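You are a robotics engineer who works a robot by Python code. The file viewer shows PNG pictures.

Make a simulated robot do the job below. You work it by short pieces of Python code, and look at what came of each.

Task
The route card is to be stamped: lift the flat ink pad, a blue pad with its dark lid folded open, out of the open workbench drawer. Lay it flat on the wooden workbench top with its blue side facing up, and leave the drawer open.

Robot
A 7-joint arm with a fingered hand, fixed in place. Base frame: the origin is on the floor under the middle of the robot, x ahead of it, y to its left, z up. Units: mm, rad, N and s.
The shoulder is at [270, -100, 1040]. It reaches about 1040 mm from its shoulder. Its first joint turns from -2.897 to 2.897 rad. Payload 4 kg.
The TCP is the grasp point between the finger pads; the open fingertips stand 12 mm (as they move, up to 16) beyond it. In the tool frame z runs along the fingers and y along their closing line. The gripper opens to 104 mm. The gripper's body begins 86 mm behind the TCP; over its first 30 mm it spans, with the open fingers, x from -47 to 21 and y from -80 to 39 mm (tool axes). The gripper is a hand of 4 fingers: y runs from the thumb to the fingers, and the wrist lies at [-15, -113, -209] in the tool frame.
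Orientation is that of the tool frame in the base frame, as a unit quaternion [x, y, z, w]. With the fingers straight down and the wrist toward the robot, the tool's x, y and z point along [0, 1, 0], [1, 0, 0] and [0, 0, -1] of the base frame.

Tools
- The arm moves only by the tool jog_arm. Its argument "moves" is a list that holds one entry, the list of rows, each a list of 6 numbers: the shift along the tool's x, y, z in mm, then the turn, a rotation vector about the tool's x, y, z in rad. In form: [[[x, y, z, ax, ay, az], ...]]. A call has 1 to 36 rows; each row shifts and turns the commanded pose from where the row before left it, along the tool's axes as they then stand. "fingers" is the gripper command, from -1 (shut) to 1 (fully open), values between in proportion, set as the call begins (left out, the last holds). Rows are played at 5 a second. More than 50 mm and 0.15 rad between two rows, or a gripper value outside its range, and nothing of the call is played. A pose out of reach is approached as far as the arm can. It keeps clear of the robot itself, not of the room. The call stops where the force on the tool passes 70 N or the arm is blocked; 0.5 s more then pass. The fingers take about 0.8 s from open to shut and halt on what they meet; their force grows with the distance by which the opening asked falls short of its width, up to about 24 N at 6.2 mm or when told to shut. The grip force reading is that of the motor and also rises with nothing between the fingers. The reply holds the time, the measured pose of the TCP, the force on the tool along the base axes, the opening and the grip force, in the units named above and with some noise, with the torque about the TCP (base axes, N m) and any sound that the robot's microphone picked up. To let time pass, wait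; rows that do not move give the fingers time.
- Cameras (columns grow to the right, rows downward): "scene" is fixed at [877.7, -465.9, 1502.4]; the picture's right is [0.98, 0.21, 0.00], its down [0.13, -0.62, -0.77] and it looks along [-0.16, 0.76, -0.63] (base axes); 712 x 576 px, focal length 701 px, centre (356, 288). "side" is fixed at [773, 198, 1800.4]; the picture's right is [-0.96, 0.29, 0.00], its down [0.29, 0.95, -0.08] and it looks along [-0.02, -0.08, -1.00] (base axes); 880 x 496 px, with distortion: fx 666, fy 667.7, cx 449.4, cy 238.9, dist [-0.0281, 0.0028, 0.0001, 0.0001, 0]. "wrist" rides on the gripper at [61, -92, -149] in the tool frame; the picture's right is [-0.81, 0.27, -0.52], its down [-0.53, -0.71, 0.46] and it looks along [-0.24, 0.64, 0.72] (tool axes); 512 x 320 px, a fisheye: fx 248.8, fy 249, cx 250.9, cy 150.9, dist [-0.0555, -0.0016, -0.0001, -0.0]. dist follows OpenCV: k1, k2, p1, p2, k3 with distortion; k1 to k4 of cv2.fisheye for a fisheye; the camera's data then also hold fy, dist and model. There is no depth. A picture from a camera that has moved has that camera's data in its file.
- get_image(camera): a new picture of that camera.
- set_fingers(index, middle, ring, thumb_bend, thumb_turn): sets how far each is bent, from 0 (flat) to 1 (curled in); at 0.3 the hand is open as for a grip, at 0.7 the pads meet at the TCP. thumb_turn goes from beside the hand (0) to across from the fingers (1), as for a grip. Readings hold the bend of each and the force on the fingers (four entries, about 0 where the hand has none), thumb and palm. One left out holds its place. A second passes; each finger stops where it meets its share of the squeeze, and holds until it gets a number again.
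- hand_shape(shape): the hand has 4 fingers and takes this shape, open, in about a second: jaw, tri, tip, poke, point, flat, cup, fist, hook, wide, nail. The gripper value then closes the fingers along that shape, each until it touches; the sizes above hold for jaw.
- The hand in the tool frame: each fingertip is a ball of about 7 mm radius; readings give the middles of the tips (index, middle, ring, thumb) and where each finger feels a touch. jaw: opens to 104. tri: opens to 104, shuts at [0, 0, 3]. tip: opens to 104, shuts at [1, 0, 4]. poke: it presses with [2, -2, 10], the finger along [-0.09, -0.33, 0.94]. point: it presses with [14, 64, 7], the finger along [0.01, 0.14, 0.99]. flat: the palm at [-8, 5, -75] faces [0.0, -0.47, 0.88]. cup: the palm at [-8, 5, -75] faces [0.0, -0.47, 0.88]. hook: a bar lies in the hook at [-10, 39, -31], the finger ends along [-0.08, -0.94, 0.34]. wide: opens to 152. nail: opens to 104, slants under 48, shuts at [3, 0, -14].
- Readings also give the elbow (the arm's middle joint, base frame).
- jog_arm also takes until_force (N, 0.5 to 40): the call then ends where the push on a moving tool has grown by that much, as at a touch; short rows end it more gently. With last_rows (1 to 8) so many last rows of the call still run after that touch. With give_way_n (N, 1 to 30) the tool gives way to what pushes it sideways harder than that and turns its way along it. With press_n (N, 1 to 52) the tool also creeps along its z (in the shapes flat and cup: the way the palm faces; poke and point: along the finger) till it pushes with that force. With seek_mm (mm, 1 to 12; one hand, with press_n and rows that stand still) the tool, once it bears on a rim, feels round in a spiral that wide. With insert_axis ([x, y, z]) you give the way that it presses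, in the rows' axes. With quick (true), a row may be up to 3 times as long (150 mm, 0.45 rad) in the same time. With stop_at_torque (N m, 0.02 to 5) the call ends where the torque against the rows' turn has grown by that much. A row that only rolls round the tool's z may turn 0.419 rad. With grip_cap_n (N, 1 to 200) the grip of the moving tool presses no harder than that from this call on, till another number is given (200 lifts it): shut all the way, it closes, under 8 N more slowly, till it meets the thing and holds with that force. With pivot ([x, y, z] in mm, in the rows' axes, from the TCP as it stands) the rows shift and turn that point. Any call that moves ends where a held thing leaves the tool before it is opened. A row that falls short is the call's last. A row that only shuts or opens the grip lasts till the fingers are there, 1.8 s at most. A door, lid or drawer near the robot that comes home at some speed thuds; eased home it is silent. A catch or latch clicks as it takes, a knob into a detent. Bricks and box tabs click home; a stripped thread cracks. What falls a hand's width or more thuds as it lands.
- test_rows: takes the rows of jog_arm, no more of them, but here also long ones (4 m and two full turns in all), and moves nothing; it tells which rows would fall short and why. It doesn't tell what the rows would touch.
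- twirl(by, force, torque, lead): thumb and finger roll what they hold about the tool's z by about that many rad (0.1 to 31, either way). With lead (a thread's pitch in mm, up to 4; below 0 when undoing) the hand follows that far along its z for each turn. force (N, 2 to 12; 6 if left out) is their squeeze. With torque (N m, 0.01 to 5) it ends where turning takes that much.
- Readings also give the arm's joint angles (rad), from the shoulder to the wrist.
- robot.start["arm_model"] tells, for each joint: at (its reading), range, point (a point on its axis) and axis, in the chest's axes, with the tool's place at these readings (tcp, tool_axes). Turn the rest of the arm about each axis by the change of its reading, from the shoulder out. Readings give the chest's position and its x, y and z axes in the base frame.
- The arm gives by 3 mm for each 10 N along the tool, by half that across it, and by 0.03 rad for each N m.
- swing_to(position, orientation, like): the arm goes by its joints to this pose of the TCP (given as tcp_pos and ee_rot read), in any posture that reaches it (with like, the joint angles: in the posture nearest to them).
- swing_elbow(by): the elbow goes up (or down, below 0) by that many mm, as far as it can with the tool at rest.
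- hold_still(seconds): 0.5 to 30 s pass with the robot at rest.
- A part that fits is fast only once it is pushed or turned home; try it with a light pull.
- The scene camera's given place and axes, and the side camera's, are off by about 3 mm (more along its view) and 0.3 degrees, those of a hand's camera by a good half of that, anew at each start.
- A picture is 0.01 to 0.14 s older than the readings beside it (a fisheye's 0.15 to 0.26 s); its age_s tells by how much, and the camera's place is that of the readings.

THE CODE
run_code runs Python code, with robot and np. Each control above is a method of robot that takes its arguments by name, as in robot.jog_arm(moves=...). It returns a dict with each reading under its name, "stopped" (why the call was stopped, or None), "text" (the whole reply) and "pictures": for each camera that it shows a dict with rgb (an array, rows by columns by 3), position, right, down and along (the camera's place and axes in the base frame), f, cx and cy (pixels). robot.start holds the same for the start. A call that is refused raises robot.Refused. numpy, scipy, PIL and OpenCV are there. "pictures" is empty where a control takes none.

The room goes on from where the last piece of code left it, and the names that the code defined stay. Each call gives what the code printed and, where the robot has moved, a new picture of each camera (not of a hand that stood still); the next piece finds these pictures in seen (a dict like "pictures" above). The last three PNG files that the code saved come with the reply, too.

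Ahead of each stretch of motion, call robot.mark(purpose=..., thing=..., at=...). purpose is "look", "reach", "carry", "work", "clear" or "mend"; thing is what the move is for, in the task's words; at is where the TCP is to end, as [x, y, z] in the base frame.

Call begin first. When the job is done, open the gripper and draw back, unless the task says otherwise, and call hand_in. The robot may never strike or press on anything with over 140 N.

Request:
begin()

```text
The code runs in /workdir/runs/start0.
t: 0.0
tcp_pos: [543.3, 107.9, 1158.8]
ee_rot: [0.707, 0.707, 0.0, -0.001]
force: [0.5, 1.4, -0.6]
wrist_torque: [-0.02, -0.06, 0.0]
gripper_width: 103.5
gripper_force: 0.0
shape: jaw
bend: [0.3, 0.3, 0.3, 0.3, 0.97]
finger forces: [0.0, 0.0, 0.0, 0.0, 0.0, 0.0]
fingertips: [[5.9, 58.4, 2.9], [-11.1, 59.5, 3.1], [-27.8, 59.0, -0.4], [0.1, -58.8, 1.8]]
joint angles: [0.031, -0.508, 0.595, 2.267, -0.091, 0.752, 0.632]
elbow: [91.8, -71.5, 1427.8]
chest position: [270.8, -0.8, 1039.1]
chest axes: [[1.0, -0.0004, -0.0012], [0.0004, 1.0, 0.0004], [0.0012, -0.0004, 1.0]]
at 0 s; pictures: scene, wrist, side
```

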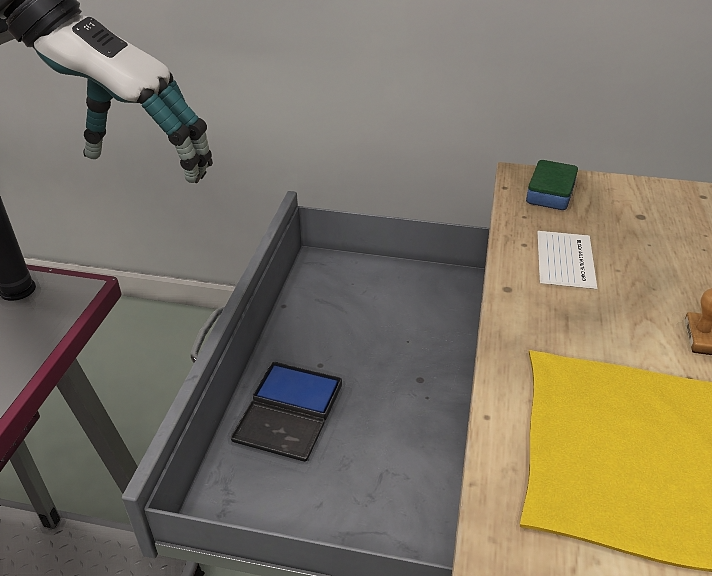

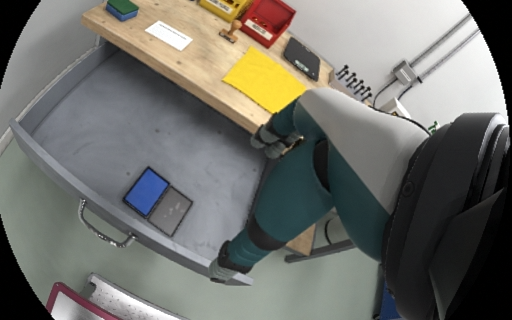

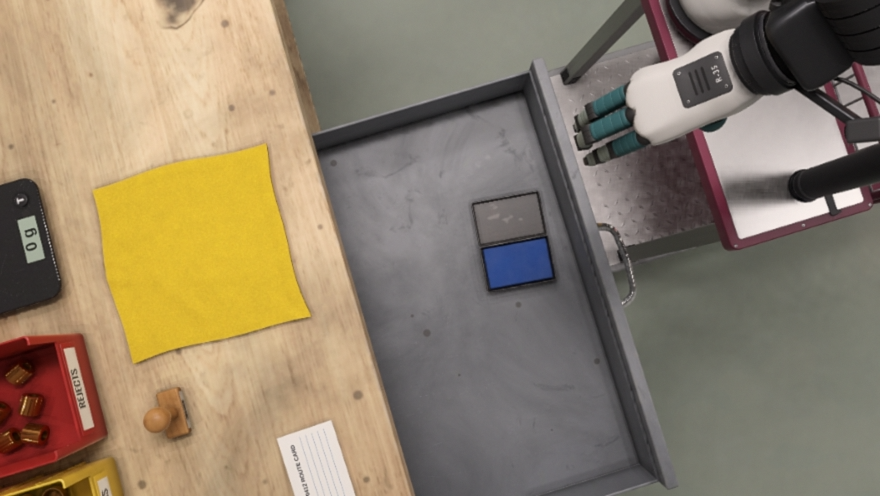

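```python
from PIL import Image
import cv2, pickle
print(robot.start.keys())
P=robot.start['pictures']
for k,v in P.items():
    print(k,{a:(b if a!='rgb' else b.shape) for a,b in v.items()})
print(robot.start['arm_model'])
def crop(img,box,s,name):
    im=Image.fromarray(img).crop(box); im=im.resize((im.width*s,im.height*s),Image.BICUBIC); im.save(name)
crop(P['scene']['rgb'],(220,350,360,470),8,'a.png')
crop(P['side']['rgb'],(455,180,575,300),8,'b.png')
crop(P['wrist']['rgb'],(110,155,210,245),10,'c.png')
```

```text
dict_keys(['stopped', 'text', 't', 'tcp_pos', 'ee_rot', 'force', 'wrist_torque', 'gripper_width', 'gripper_force', 'shape', 'bend', 'finger forces', 'fingertips', 'joint angles', 'elbow', 'chest position', 'chest axes', 'pictures', 'arm_model'])
scene {'position': array([ 877.7, -465.9, 1502.4]), 'right': array([0.9785, 0.206 , 0.    ]), 'down': array([ 0.1303, -0.6188, -0.7746]), 'along': array([-0.1596,  0.758 , -0.6324]), 'f': 700.8, 'cx': 356.0, 'cy': 288.0, 'age_s': 0.12, 'rgb': (576, 712, 3)}
wrist {'position': array([ 451.8,  168.3, 1308.3]), 'right': array([ 0.2746, -0.8115,  0.5157]), 'down': array([-0.7152, -0.5309, -0.4546]), 'along': array([ 0.6427, -0.2441, -0.7262]), 'f': 248.8, 'cx': 250.9, 'cy': 150.9, 'fy': 249.0, 'dist': array([-0.0555, -0.0016, -0.0001, -0.    ]), 'model': 'fisheye', 'age_s': 0.156, 'rgb': (320, 512, 3)}
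side {'position': array([ 773. ,  198. , 1800.4]), 'right': array([-0.9576,  0.2882,  0.    ]), 'down': array([ 0.2873,  0.9545, -0.0801]), 'along': array([-0.0231, -0.0767, -0.9968]), 'f': 666.0, 'cx': 449.4, 'cy': 238.9, 'fy': 667.7, 'dist': array([-0.0281,  0.0028,  0.0001,  0.0001,  0.    ]), 'model': 'radial', 'age_s': 0.109, 'rgb': (496, 880, 3)}
{'at': [0.03176, -0.50702, 0.59568, 2.26648, -0.09058, 0.75171, 0.63163], 'range': [[-2.86234, 2.86234], [-1.46608, 2.05949], [-2.56563, 2.56563], [0.03491, 2.56563], [-2.86234, 2.86234], [-2.00713, 2.00713], [-3.00197, 3.00197]], 'point': [[-1.1, -99.6, -142.9], [-1.2, -99.6, 1.1], [-63.1, -97.6, 112.2], [-177.8, -71.3, 387.6], [-67.9, -8.6, 394.6], [157.2, 94.4, 330.5], [199.4, 94.4, 274.6]], 'axis': [[0.0012, -0.0004, -1.0], [0.0317, 0.9995, -0.0004], [-0.4864, 0.0158, 0.8736], [-0.4636, 0.8428, -0.2734], [0.8803, 0.4028, -0.2508], [-0.4708, 0.8071, -0.3563], [0.6028, -0.0006, -0.7979]], 'slides': [False, False, False, False, False, False, False], 'tcp': [270.9, 109.3, 121.4], 'tool_axes': [[0.0004, 1.0, -0.0004], [1.0, -0.0004, 0.0013], [0.0013, -0.0004, -1.0]]}
at 0 s; pictures: a.png, b.png, c.png
```

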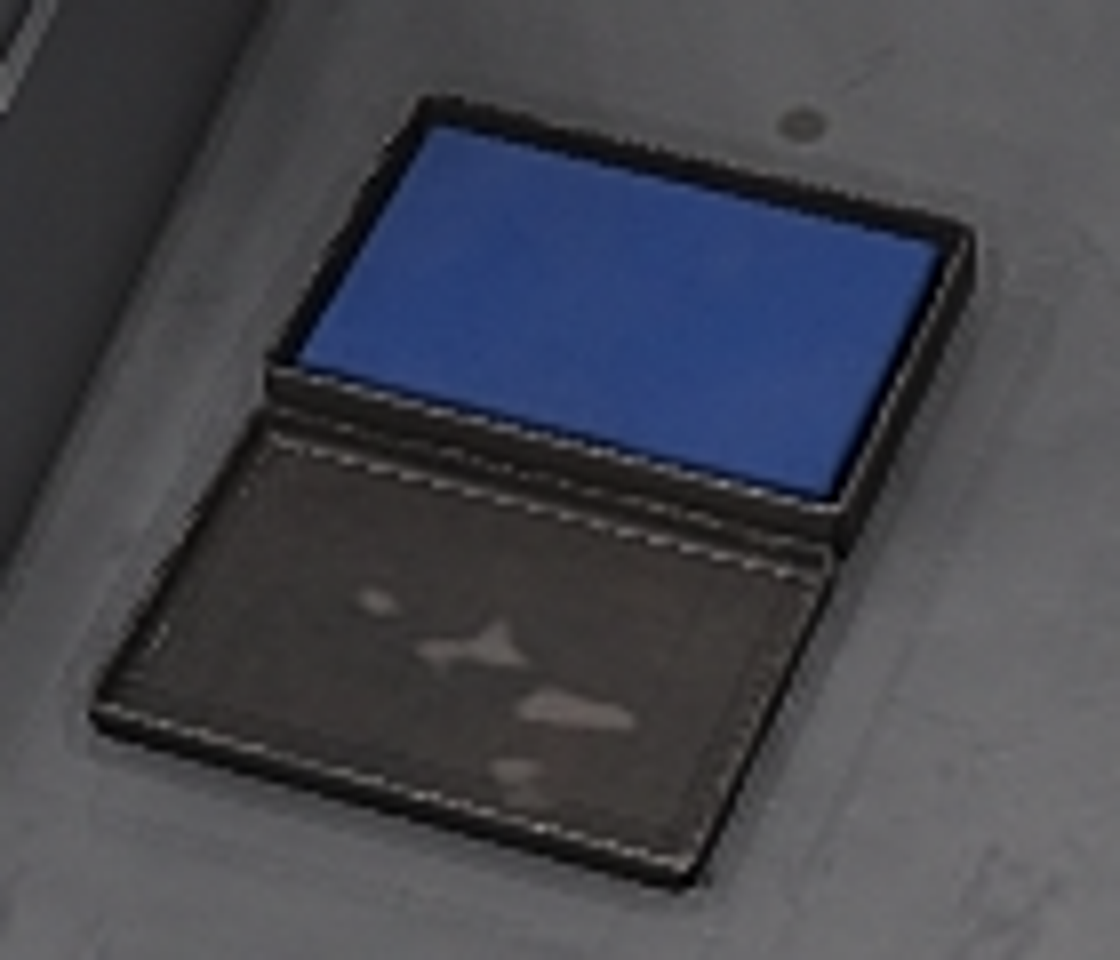

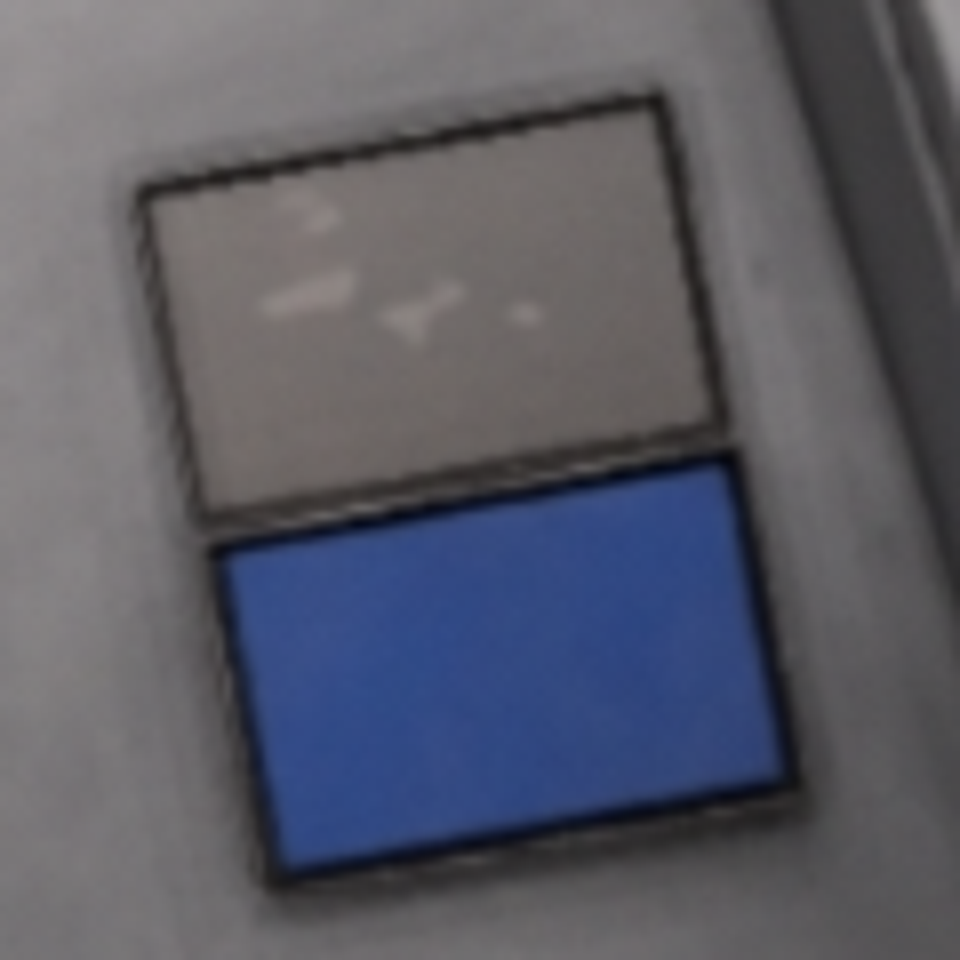

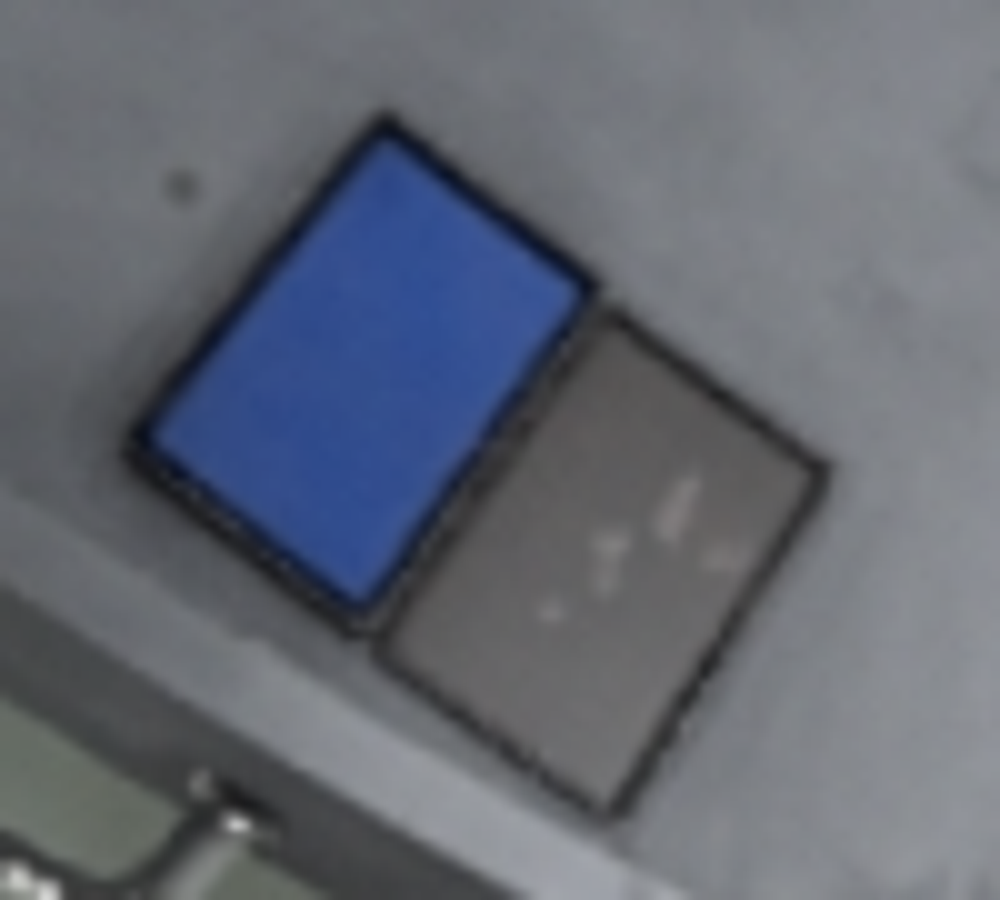

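```python
from scipy.spatial.transform import Rotation as Rot
np.set_printoptions(precision=1,suppress=True)
def ray(c,uv):
    x=(uv[0]-c['cx'])/c['f']; y=(uv[1]-c['cy'])/c.get('fy',c['f'])
    m=c.get('model')
    if m=='fisheye':
        td=np.hypot(x,y); th=td; k=c['dist']
        for i in range(30): th=td/(1+k[0]*th**2+k[1]*th**4+k[2]*th**6+k[3]*th**8)
        d=np.array([x/td*np.sin(th),y/td*np.sin(th),np.cos(th)])
    else:
        if m=='radial':
            x,y=cv2.undistortPoints(np.array([[[x,y]]],float),np.eye(3),np.array(c['dist'],float))[0,0]
        d=np.array([x,y,1.])
    v=d[0]*c['right']+d[1]*c['down']+d[2]*c['along']
    return np.array(c['position'],float),v/np.linalg.norm(v)
def proj(c,p):
    q=np.array(p,float)-c['position']; X,Y,Z=q@c['right'],q@c['down'],q@c['along']
    m=c.get('model')
    if m=='fisheye':
        r=np.hypot(X,Y); th=np.arctan2(r,Z); k=c['dist']; td=th*(1+k[0]*th**2+k[1]*th**4+k[2]*th**6+k[3]*th**8)
        x,y=X/r*td,Y/r*td
    else:
        x,y=X/Z,Y/Z
        if m=='radial':
            k=c['dist']; r2=x*x+y*y; s=1+k[0]*r2+k[1]*r2*r2
            x,y=x*s+2*k[2]*x*y+k[3]*(r2+2*x*x), y*s+k[2]*(r2+2*y*y)+2*k[3]*x*y
    return np.array([c['cx']+c['f']*x,c['cy']+c.get('fy',c['f'])*y])
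def tri(obs):
    A=np.zeros((3,3));b=np.zeros(3);R=[]
    for c,uv in obs:
        o,d=ray(c,uv);M=np.eye(3)-np.outer(d,d);A+=M;b+=M@o;R.append((o,M))
    p=np.linalg.solve(A,b)
    return p,np.array([np.linalg.norm(M@(p-o)) for o,M in R])
def onz(c,uv,z):
    o,d=ray(c,uv); return o+d*(z-o[2])/d[2]
S,D,W=P['scene'],P['side'],P['wrist']
a=lambda x,y:(220+x/8,350+y/8)
b=lambda x,y:(455+x/8,180+y/8)
c=lambda x,y:(110+x/10,155+y/10)
pts={'blue -x+y':(a(432,125),b(785,778),c(148,440)),
'blue +x+y':(a(940,243),b(283,868),c(387,133)),
'blue +x-y':(a(828,497),b(228,558),c(580,293)),
'blue -x-y':(a(297,360),b(725,463),c(357,607)),
'lid -x-y':(a(92,706),b(662,92),c(612,822)),
'lid +x-y':(a(693,870),b(135,187),c(833,467)),
'spot':(a(378,602),b(525,314),c(550,610)),
'knot':(a(803,125),(518.3,305.3),None),
}
for k,(p1,p2,p3) in pts.items():
    print(k,*tri([(S,p1),(D,p2)]), '|', *(tri([(S,p1),(D,p2),(W,p3)]) if p3 else ''))
print('knot2',*tri([(S,(420,380.5)),(D,(427,333)),(W,c(182,187))]))
print('knot2',*tri([(S,(420,380.5)),(D,(427,333))]))
print('cloth',*tri([(S,(529,350)),(D,(311,318))]))
print('cloth',*tri([(S,(520,526)),(D,(266,144))]))
print('knot',*tri([(S,(508,289.5)),(D,(358,395))]))
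print('card',*tri([(S,(540,283)),(D,(331,420))]))
print('card',*tri([(S,(597,289)),(D,(277,438))]))
print('front top near',*tri([(S,(123,497)),(D,(543,59))]))
print('front top far',*tri([(S,(289,191)),(D,(677,486))]))
Image.fromarray(S['rgb']).resize((1424,1152),Image.BICUBIC).save('a.png')
Image.fromarray(D['rgb']).resize((1760,992),Image.BICUBIC).save('b.png')
Image.fromarray(W['rgb']).resize((1536,960),Image.BICUBIC).save('c.png')
```

```text
blue -x+y [610.3 221.8 760.2] [0.9 0.9] | [610.9 220.8 761.7] [1.1 1.3 0.9]
blue +x+y [709.2 210.2 762.5] [1. 1.] | [709.5 209.6 763.4] [1.1 1.1 0.5]
blue +x-y [702.6 149.6 760.9] [0.1 0.1] | [702.6 149.4 761.2] [0.1 0.3 0.3]
blue -x-y [604.  159.9 762. ] [0.3 0.3] | [604.2 159.9 762.2] [0.4 0.1 0.3]
lid -x-y [592.2  85.7 754.4] [0.7 0.7] | [592.2  85.8 754.3] [0.7 0.7 0.1]
lid +x-y [698.5  73.9 754.6] [0. 0.] | [699.   73.8 755.7] [0.7 0.5 0.9]
spot [630.9 119.8 750.5] [0.6 0.6] | [631.3 119.6 751.2] [0.9 0.5 0.4]
knot [673.8 248.2 747.2] [1.1 1.1] |
knot2 [789.6 273.4 659.7] [51.3 44.7 75.3]
knot2 [824.  248.2 747.9] [0.8 0.8]
cloth [958.7 177.1 905.1] [1.4 1.4]
cloth [954.4 -67.8 904.6] [0.8 0.8]
knot [928.2 292.8 902.2] [0.4 0.4]
card [970.7 313.7 904.1] [1. 1.]
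card [1045.8  315.7  904.6] [0.9 0.9]
front top near [543.9 -87.2 855. ] [0.6 0.6]
front top far [546.4 544.8 858.2] [1.3 1.3]
at 0 s; pictures: a.png, b.png, c.png
```

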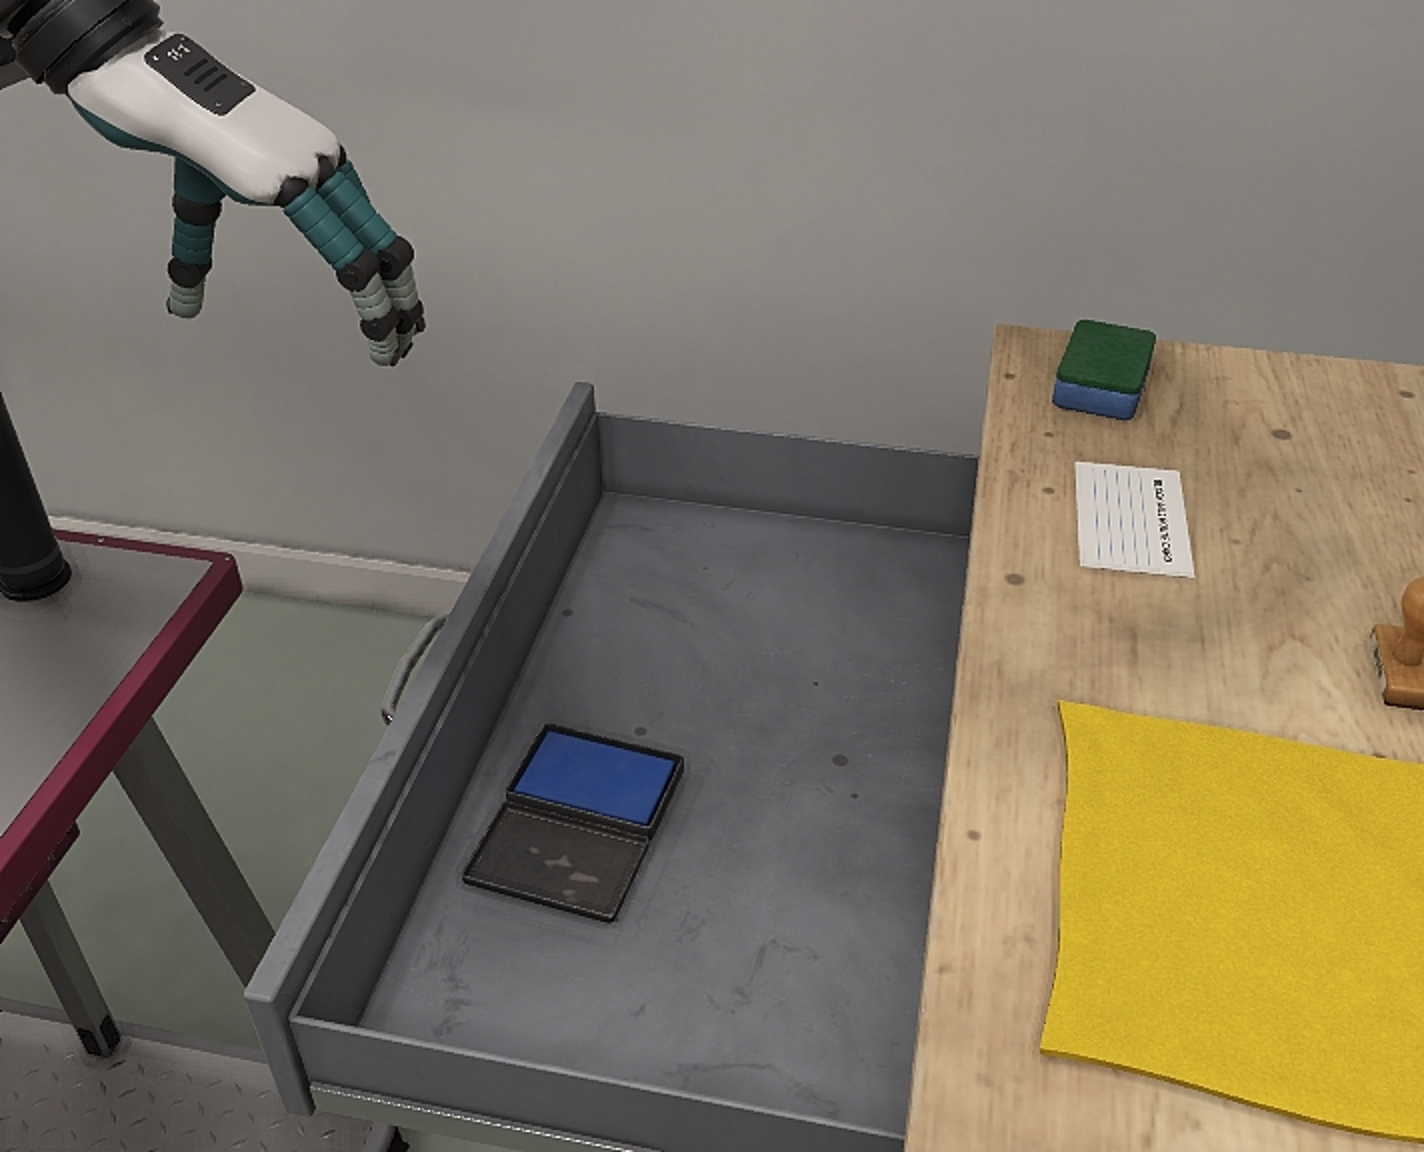

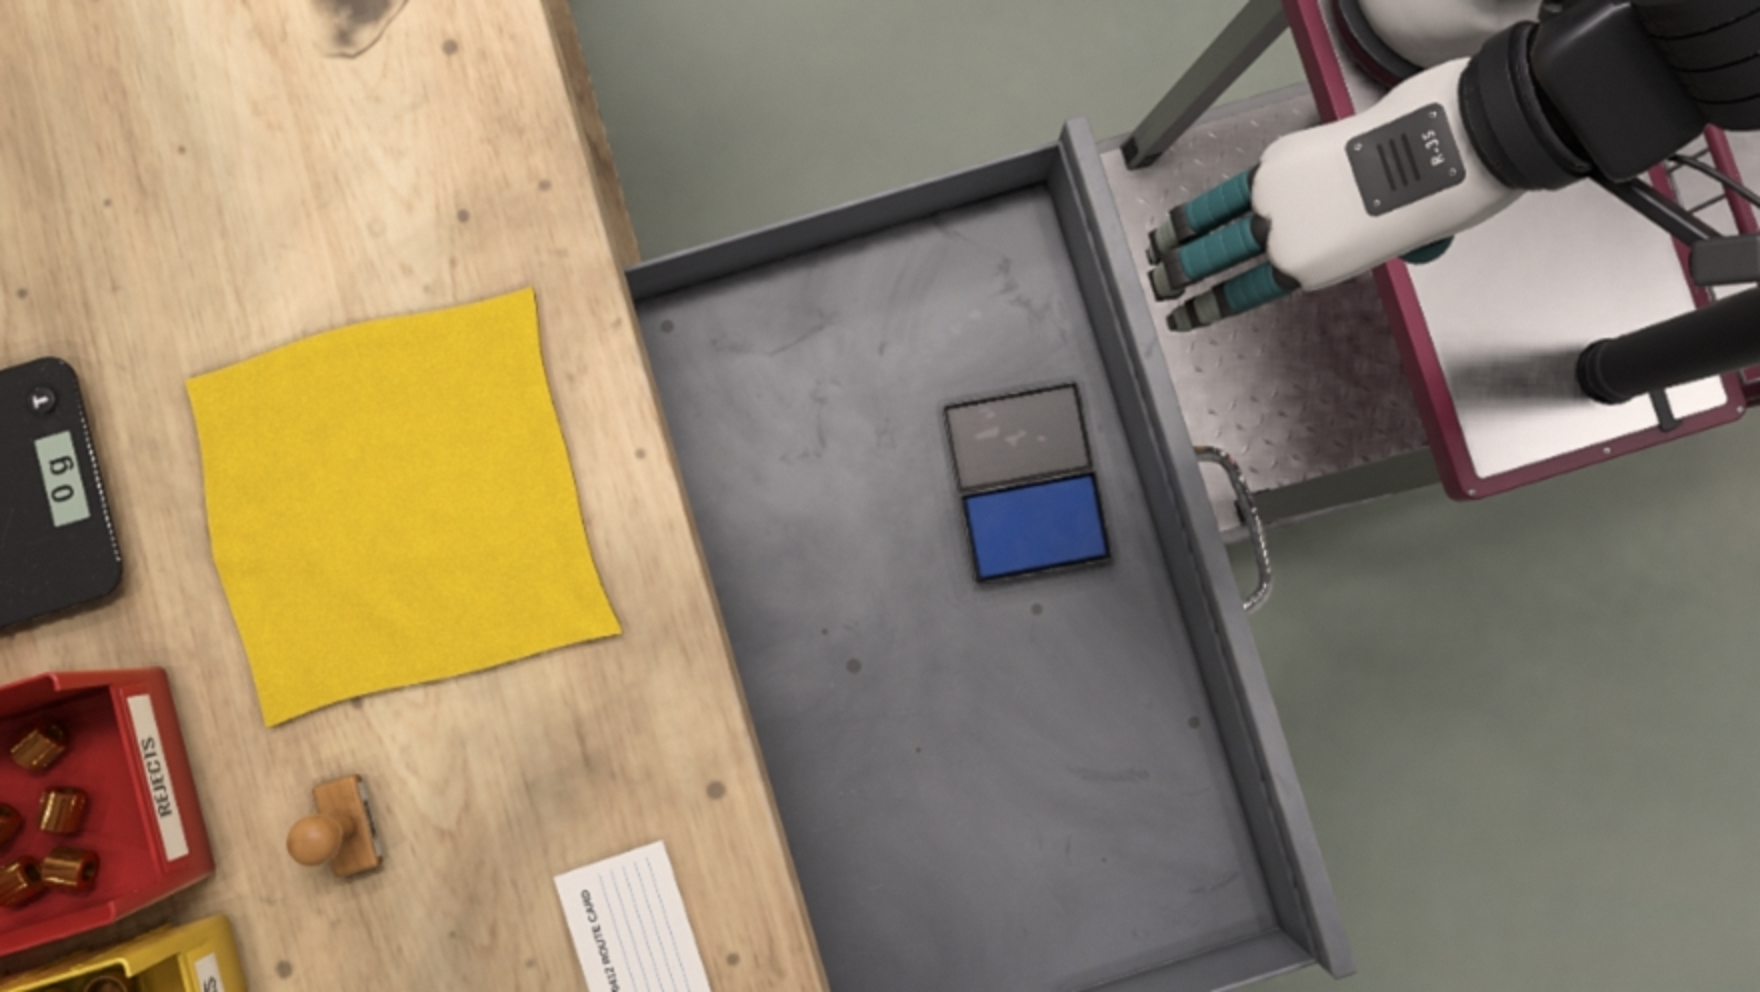

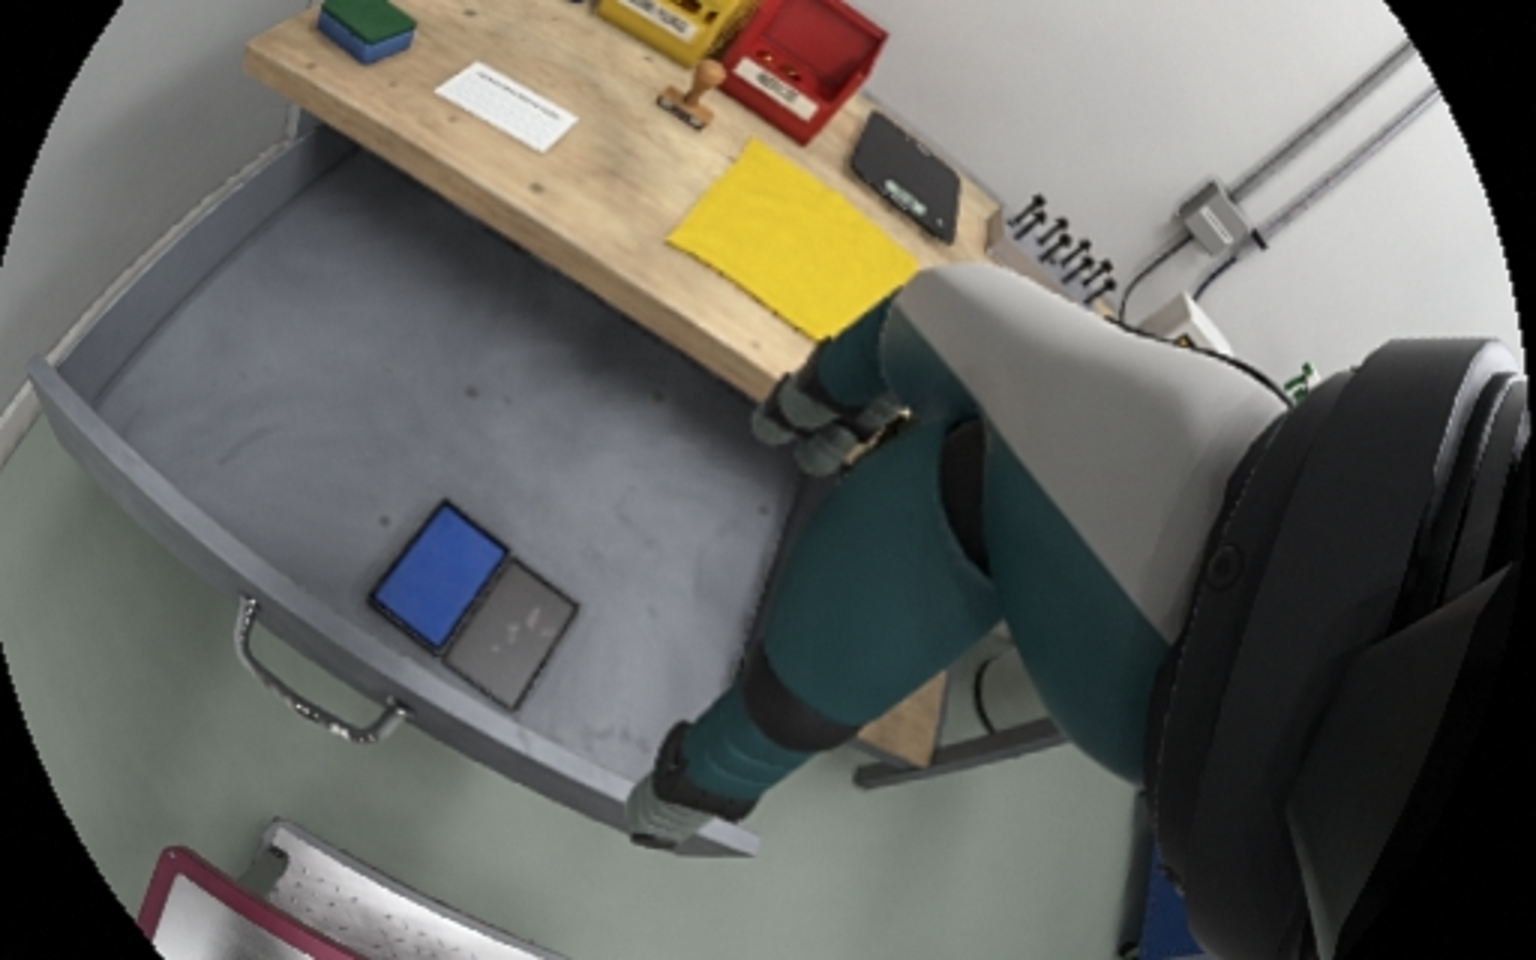

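```python
h=lambda x,y:(x/2,y/2)
print('inner bottom far',*tri([(S,h(603,491)),(D,h(1283,932))]))
for uv in [(1048,183),(1283,932)]: print('floor edge side',onz(D,h(*uv),747.5))
for uv in [(603,491),(367,1025),(485,760)]: print('floor edge scene',onz(S,h(*uv),747.5))
print('inner top near',*tri([(S,h(297,1017)),(D,h(1058,143))]))
print('panel top inner near',*tri([(S,h(272,998)),(D,h(1064,121))]))
print('panel top outer near',*tri([(S,h(246,993)),(D,h(1085,118))]))
print('pole foot',*tri([(S,h(33,575)),(D,h(1605,372))]))
def ortho(c,z,x0,x1,y0,y1,s,name,marks=[]):
    xs=np.arange(x1,x0,-1/s); ys=np.arange(y1,y0,-1/s)
    X,Y=np.meshgrid(xs,ys,indexing='ij')
    q=np.stack([X,Y,np.full_like(X,z)],-1)-c['position']
    A,B,C=q@c['right'],q@c['down'],q@c['along']
    m=c.get('model')
    if m=='fisheye':
        r=np.hypot(A,B); th=np.arctan2(r,C); k=c['dist']; td=th*(1+k[0]*th**2+k[1]*th**4+k[2]*th**6)
        x,y=A/r*td,B/r*td
    else:
        x,y=A/C,B/C
        if m=='radial':
            k=c['dist']; r2=x*x+y*y; f=1+k[0]*r2+k[1]*r2*r2; x,y=x*f,y*f
    u=(c['cx']+c['f']*x-.5).astype('f4'); v=(c['cy']+c.get('fy',c['f'])*y-.5).astype('f4')
    im=cv2.remap(c['rgb'],u,v,cv2.INTER_CUBIC)
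    st=100 if s<3 else 20
    for gx in range(int(np.ceil(x0/st))*st,x1,st):
        r=int((x1-gx)*s); cv2.line(im,(0,r),(im.shape[1],r),(0,255,255),1); cv2.putText(im,str(gx),(2,r-2),0,.45,(255,0,0),1)
    for gy in range(int(np.ceil(y0/st))*st,y1,st):
        r=int((y1-gy)*s); cv2.line(im,(r,0),(r,im.shape[0]),(0,255,255),1); cv2.putText(im,str(gy),(r+2,12),0,.45,(255,0,0),1)
    for p in marks: cv2.circle(im,(int((y1-p[1])*s),int((x1-p[0])*s)),4,(255,0,255),-1)
    Image.fromarray(im).save(name)
ortho(D,903,850,1400,-400,550,1.4,'a.png')
ortho(W,903,850,1500,-600,600,1.1,'b.png')
ortho(D,761,530,740,50,260,5,'c.png')
```

```text
inner bottom far [563.8 540.9 746.3] [0.7 0.7]
floor edge side [564.3 -76.7 747.5]
floor edge side [564.8 540.6 747.5]
floor edge scene [563.6 539.3 747.5]
floor edge scene [570.2 -29.5 747.5]
floor edge scene [568.2 195.7 747.5]
inner top near [565.  -81.6 832. ] [0.2 0.2]
panel top inner near [560.6 -88.7 858.5] [0.9 0.9]
panel top outer near [544.6 -87.2 856.1] [1. 1.]
pole foot [242.8 197.9 865.2] [3.3 3.3]
at 0 s; pictures: a.png, b.png, c.png
```

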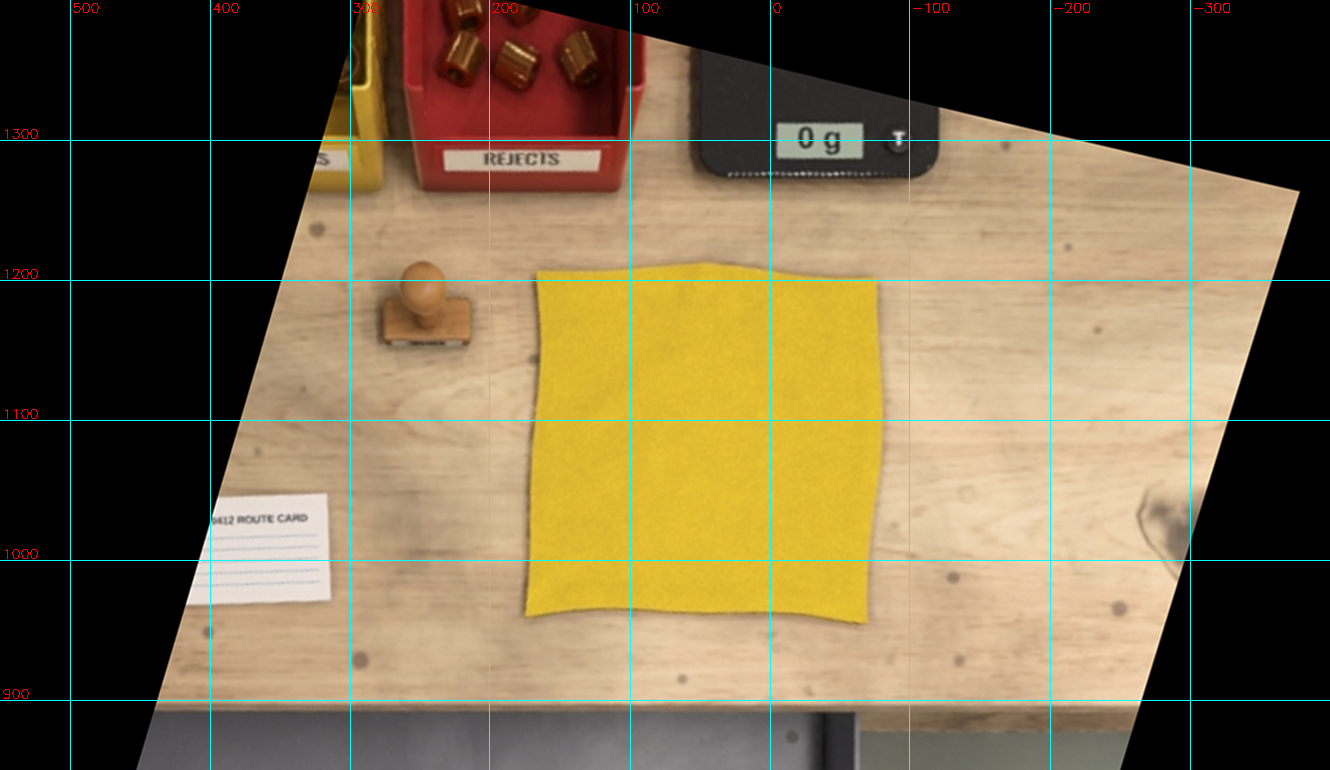

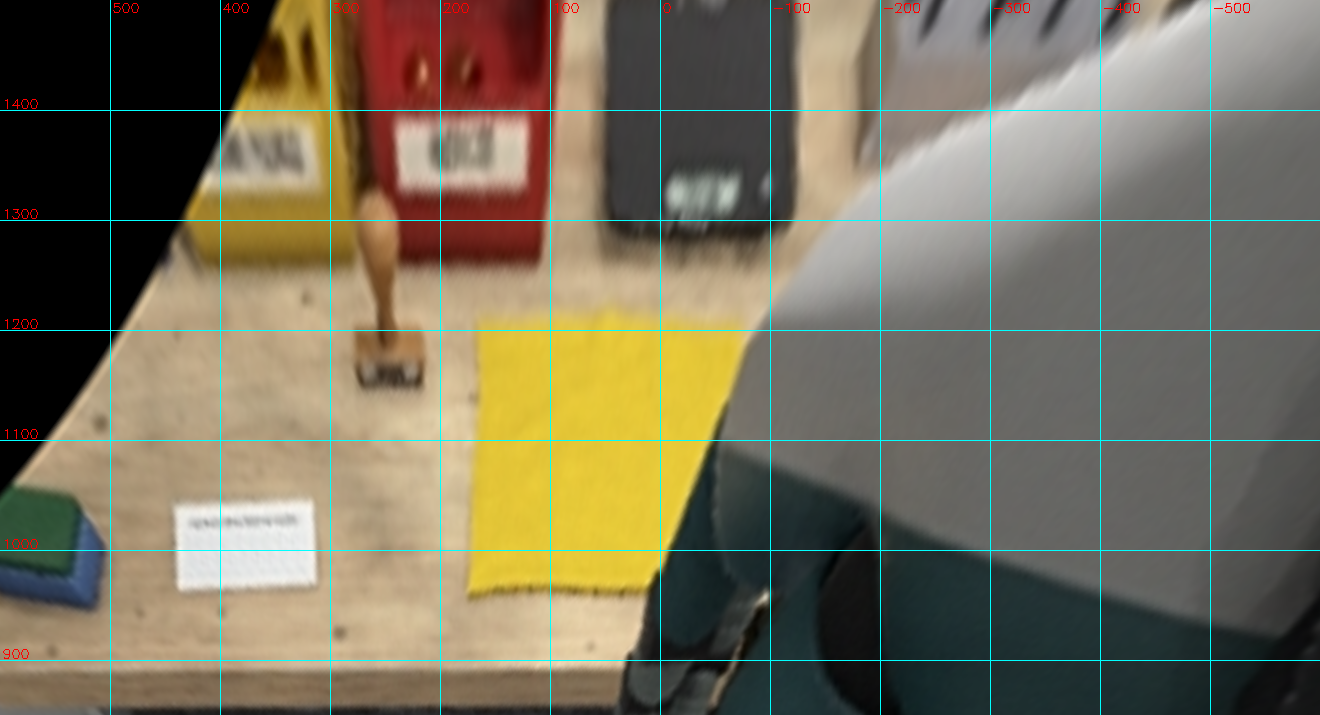

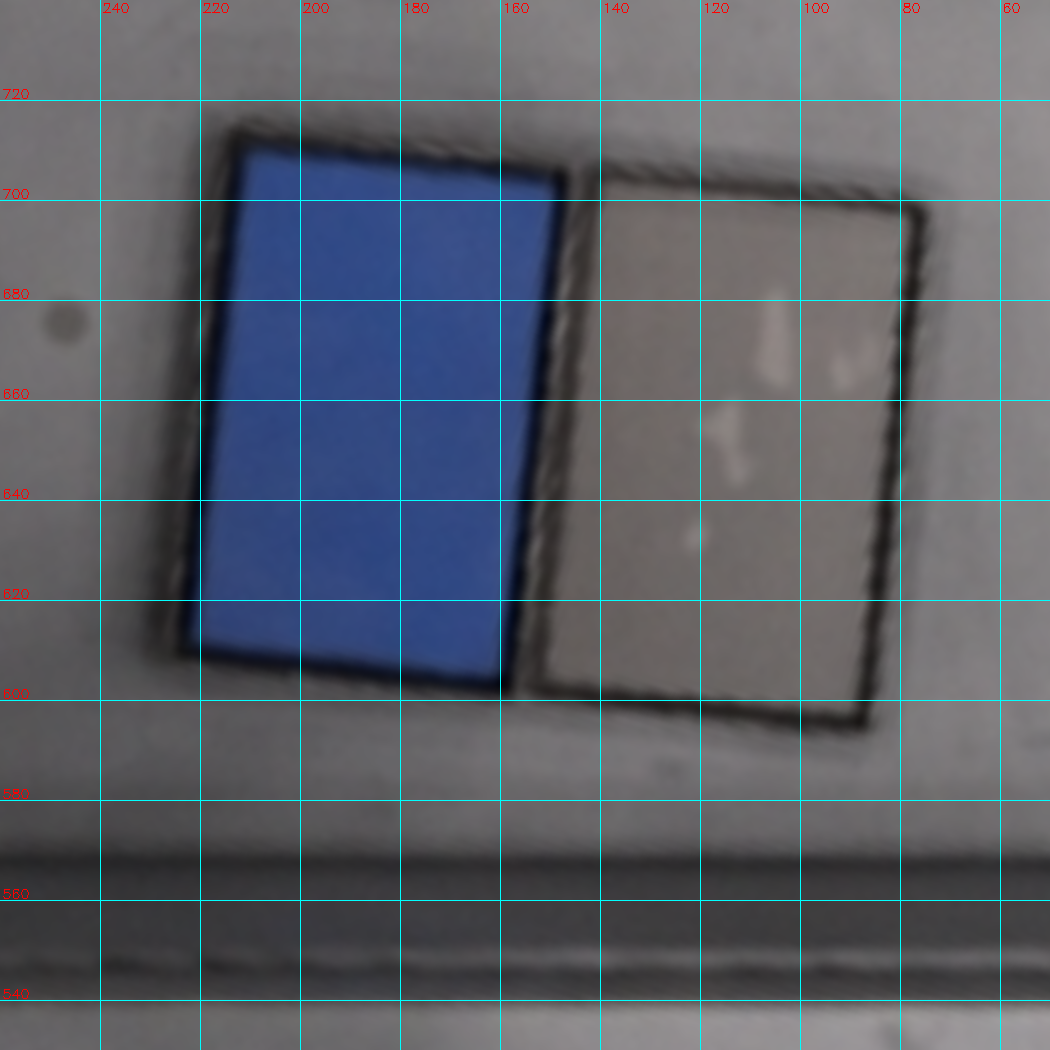

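```python
R0=np.array([[0,1,0],[1,0,0],[0,0,-1.]]).T
def Ryaw(deg): return Rot.from_euler('z',deg,degrees=True).as_matrix()@R0
cmd={'p':np.array(robot.start['tcp_pos'],float),'R':Rot.from_quat(robot.start['ee_rot']).as_matrix()}
def rows_for(poses):
    p,R=cmd['p'].copy(),cmd['R'].copy(); rows=[]
    for q,Q in poses:
        q=np.array(q,float)
        rows.append([float(v) for v in np.r_[R.T@(q-p),Rot.from_matrix(R.T@Q).as_rotvec()]]); p,R=q,Q
    return rows,p,R
def show(r):
    print(r['text'])
def go(poses,**k):
    rows,p,R=rows_for(poses)
    r=robot.jog_arm(moves=[rows],**k)
    if r['stopped']:
        cmd['p']=np.array(r['tcp_pos'],float); cmd['R']=R
    else: cmd['p'],cmd['R']=p,R
    show(r); return r
def bez(ctrl,R1,n):
    ctrl=[cmd['p']]+[np.array(c,float) for c in ctrl]
    ts=np.linspace(0,1,400); pts=[]
    for t in ts:
        c=list(ctrl)
        while len(c)>1: c=[(1-t)*c[i]+t*c[i+1] for i in range(len(c)-1)]
        pts.append(c[0])
    pts=np.array(pts); s=np.r_[0,np.cumsum(np.linalg.norm(np.diff(pts,axis=0),axis=1))]
    rv=Rot.from_matrix(cmd['R'].T@R1).as_rotvec(); out=[]
    for i in range(1,n+1):
        u=i/n; e=0.35*u+0.65*(3*u*u-2*u**3)
        q=np.array([np.interp(e*s[-1],s,pts[:,j]) for j in range(3)])
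        out.append((q,cmd['R']@Rot.from_rotvec(rv*min(1,e*1.3)).as_matrix()))
    return out
RG=Ryaw(-6.3)
path=bez([(657,186,1090),(658,186,1000),(658,186,830)],RG,12)
rows,_,_=rows_for(path)
print(np.array([p for p,_ in path])); print(max(np.linalg.norm(r[:3]) for r in rows))
full=path+[((658,186,758),RG),((665,180,980),RG),((990,-140,980),Ryaw(0)),((990,-140,913),Ryaw(0))]
print(robot.test_rows(moves=[rows_for(full)[0]])['text'])
```

```text
[[ 555.1  116.  1151.3]
 [ 572.6  128.  1138.7]
 [ 593.7  142.5 1119.9]
 [ 615.3  157.2 1093.9]
 [ 633.7  169.7 1060.3]
 [ 646.2  178.2 1021. ]
 [ 653.1  182.8  979.7]
 [ 656.3  184.9  939.5]
 [ 657.5  185.7  902.6]
 [ 657.9  186.   870.9]
 [ 658.   186.   846.1]
 [ 658.   186.   830. ]]
42.09791275412519
every row is in reach
fingertips at the last pose, as now bent (base frame): [[1047.0, -134.0, 912.0], [1048.0, -151.0, 911.0], [1048.0, -168.0, 915.0], [930.0, -140.0, 913.0]]
at 0 s; pictures: scene, wrist, side
```

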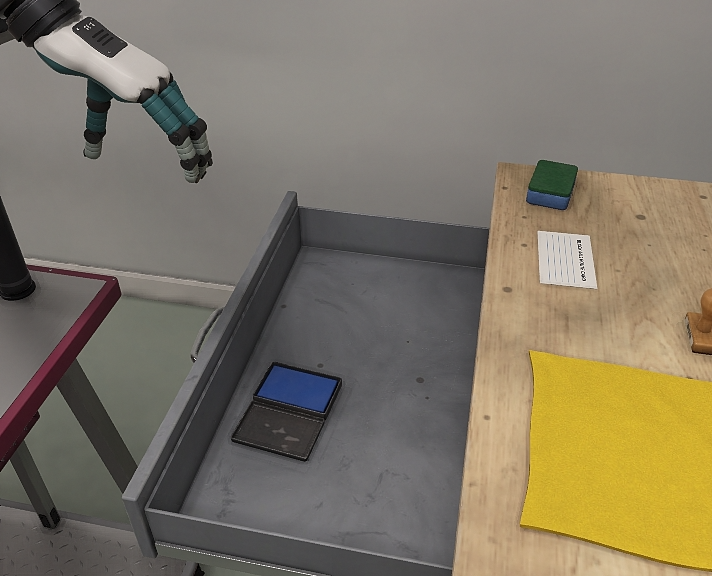

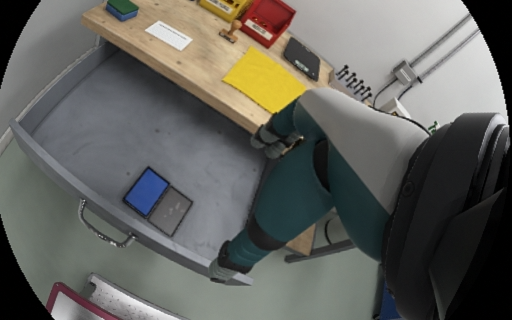

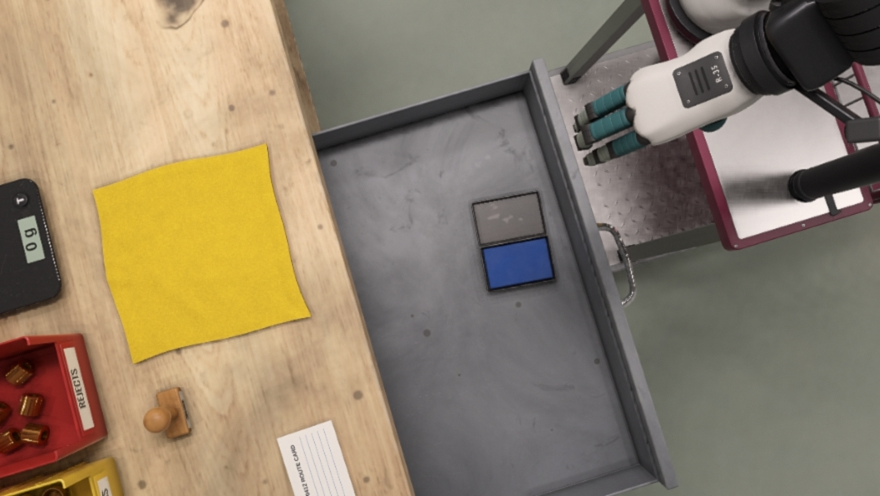

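```python
robot.mark(purpose='reach',thing='ink pad',at=[657,186,758])
r=robot.hand_shape(shape='wide'); show(r)
r=go(path,fingers=0.6)
```

```text
t: 0.9
tcp_pos: [543.2, 108.4, 1158.7]
ee_rot: [0.707, 0.707, 0.0, -0.001]
force: [0.0, -0.4, 0.2]
wrist_torque: [-0.01, -0.01, 0.0]
gripper_width: 147.2
gripper_force: 0.1
shape: wide
bend: [0.15, 0.18, 0.16, 0.0, 1.0]
finger forces: [0.0, 0.0, 0.0, 0.0, 0.1, 0.0]
fingertips: [[6.7, 80.9, -13.1], [-10.6, 79.7, -10.5], [-27.0, 79.2, -12.6], [-0.8, -82.6, -12.8]]
joint angles: [0.031, -0.506, 0.597, 2.265, -0.091, 0.752, 0.632]
elbow: [91.8, -71.5, 1427.8]
chest position: [270.8, -0.6, 1039.1]
chest axes: [[1.0, 0.0, -0.0012], [0.0, 1.0, 0.0004], [0.0012, -0.0004, 1.0]]
t: 5.0
tcp_pos: [658.6, 186.8, 831.4]
ee_rot: [0.745, 0.667, -0.001, 0.001]
force: [0.0, 0.2, 0.4]
wrist_torque: [0.01, -0.01, -0.03]
gripper_width: 121.7
gripper_force: 0.0
shape: wide
bend: [0.26, 0.25, 0.24, 0.0, 1.0]
finger forces: [0.0, 0.1, 0.1, 0.1, 0.0, 0.0]
fingertips: [[5.7, 67.3, -1.4], [-10.8, 67.6, -1.0], [-28.0, 68.2, -4.8], [-0.4, -68.6, -4.0]]
joint angles: [-0.265, 0.613, 0.641, 2.323, -1.799, 0.841, 2.508]
elbow: [525.3, -6.6, 1367.4]
joints allow a turn about the tool's z of: [3.316, -4.189]
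chest position: [270.5, 0.7, 1039.3]
chest axes: [[1.0, 0.0, -0.0017], [0.0, 1.0, 0.0001], [0.0017, -0.0001, 1.0]]
at 5 s; pictures: scene, wrist, side
```

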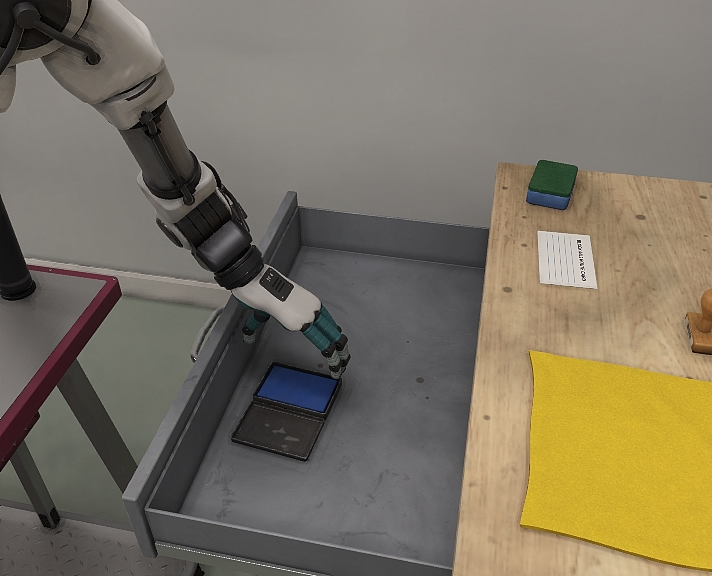

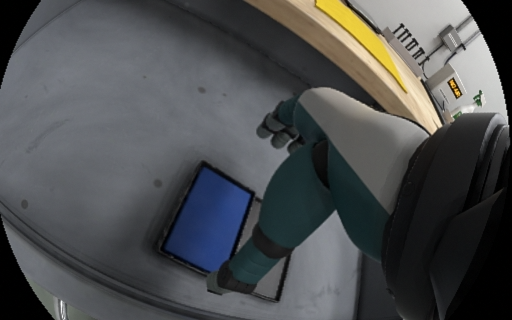

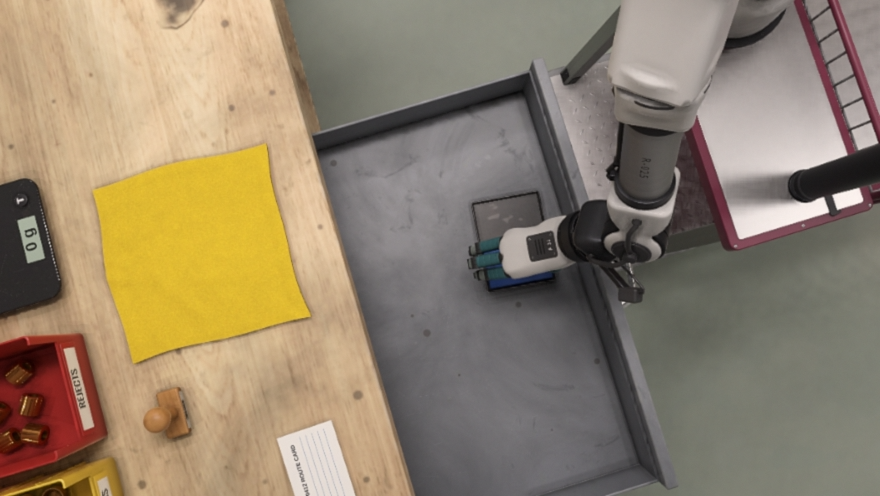

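```python
def tips(r):
    R=Rot.from_quat(r['ee_rot']).as_matrix(); return np.array(r['tcp_pos'])+np.array(r['fingertips'])@R.T
def overlay(cam,pts,box,s,name,rad=0):
    im=np.array(Image.fromarray(cam['rgb']).crop(box).resize(((box[2]-box[0])*s,(box[3]-box[1])*s),Image.BICUBIC))
    for p in pts:
        u=(proj(cam,p)-box[:2])*s; cv2.circle(im,(int(u[0]),int(u[1])),3,(255,0,0),-1)
    Image.fromarray(im).save(name)
T=tips(r); print(T)
blue=[(610.9,220.8,761.5),(709.5,209.6,761.5),(702.6,149.4,761.5),(604.2,159.9,761.5),(592.2,85.8,754.3),(699,73.8,754.3),(673.8,248.2,747.5),(824,248.2,747.5)]
overlay(seen['wrist'],list(T)+blue,(140,80,320,310),5,'a.png')
overlay(seen['scene'],list(T)+blue,(200,230,380,470),5,'b.png')
overlay(seen['side'],list(T)+blue,(450,180,660,320),6,'c.png')
W1=seen['wrist']
```

```text
[[726.1 185.1 832.8]
 [724.6 168.6 832.4]
 [723.3 151.5 836.3]
 [590.4 194.  835.4]]
at 5 s; pictures: a.png, b.png, c.png
```

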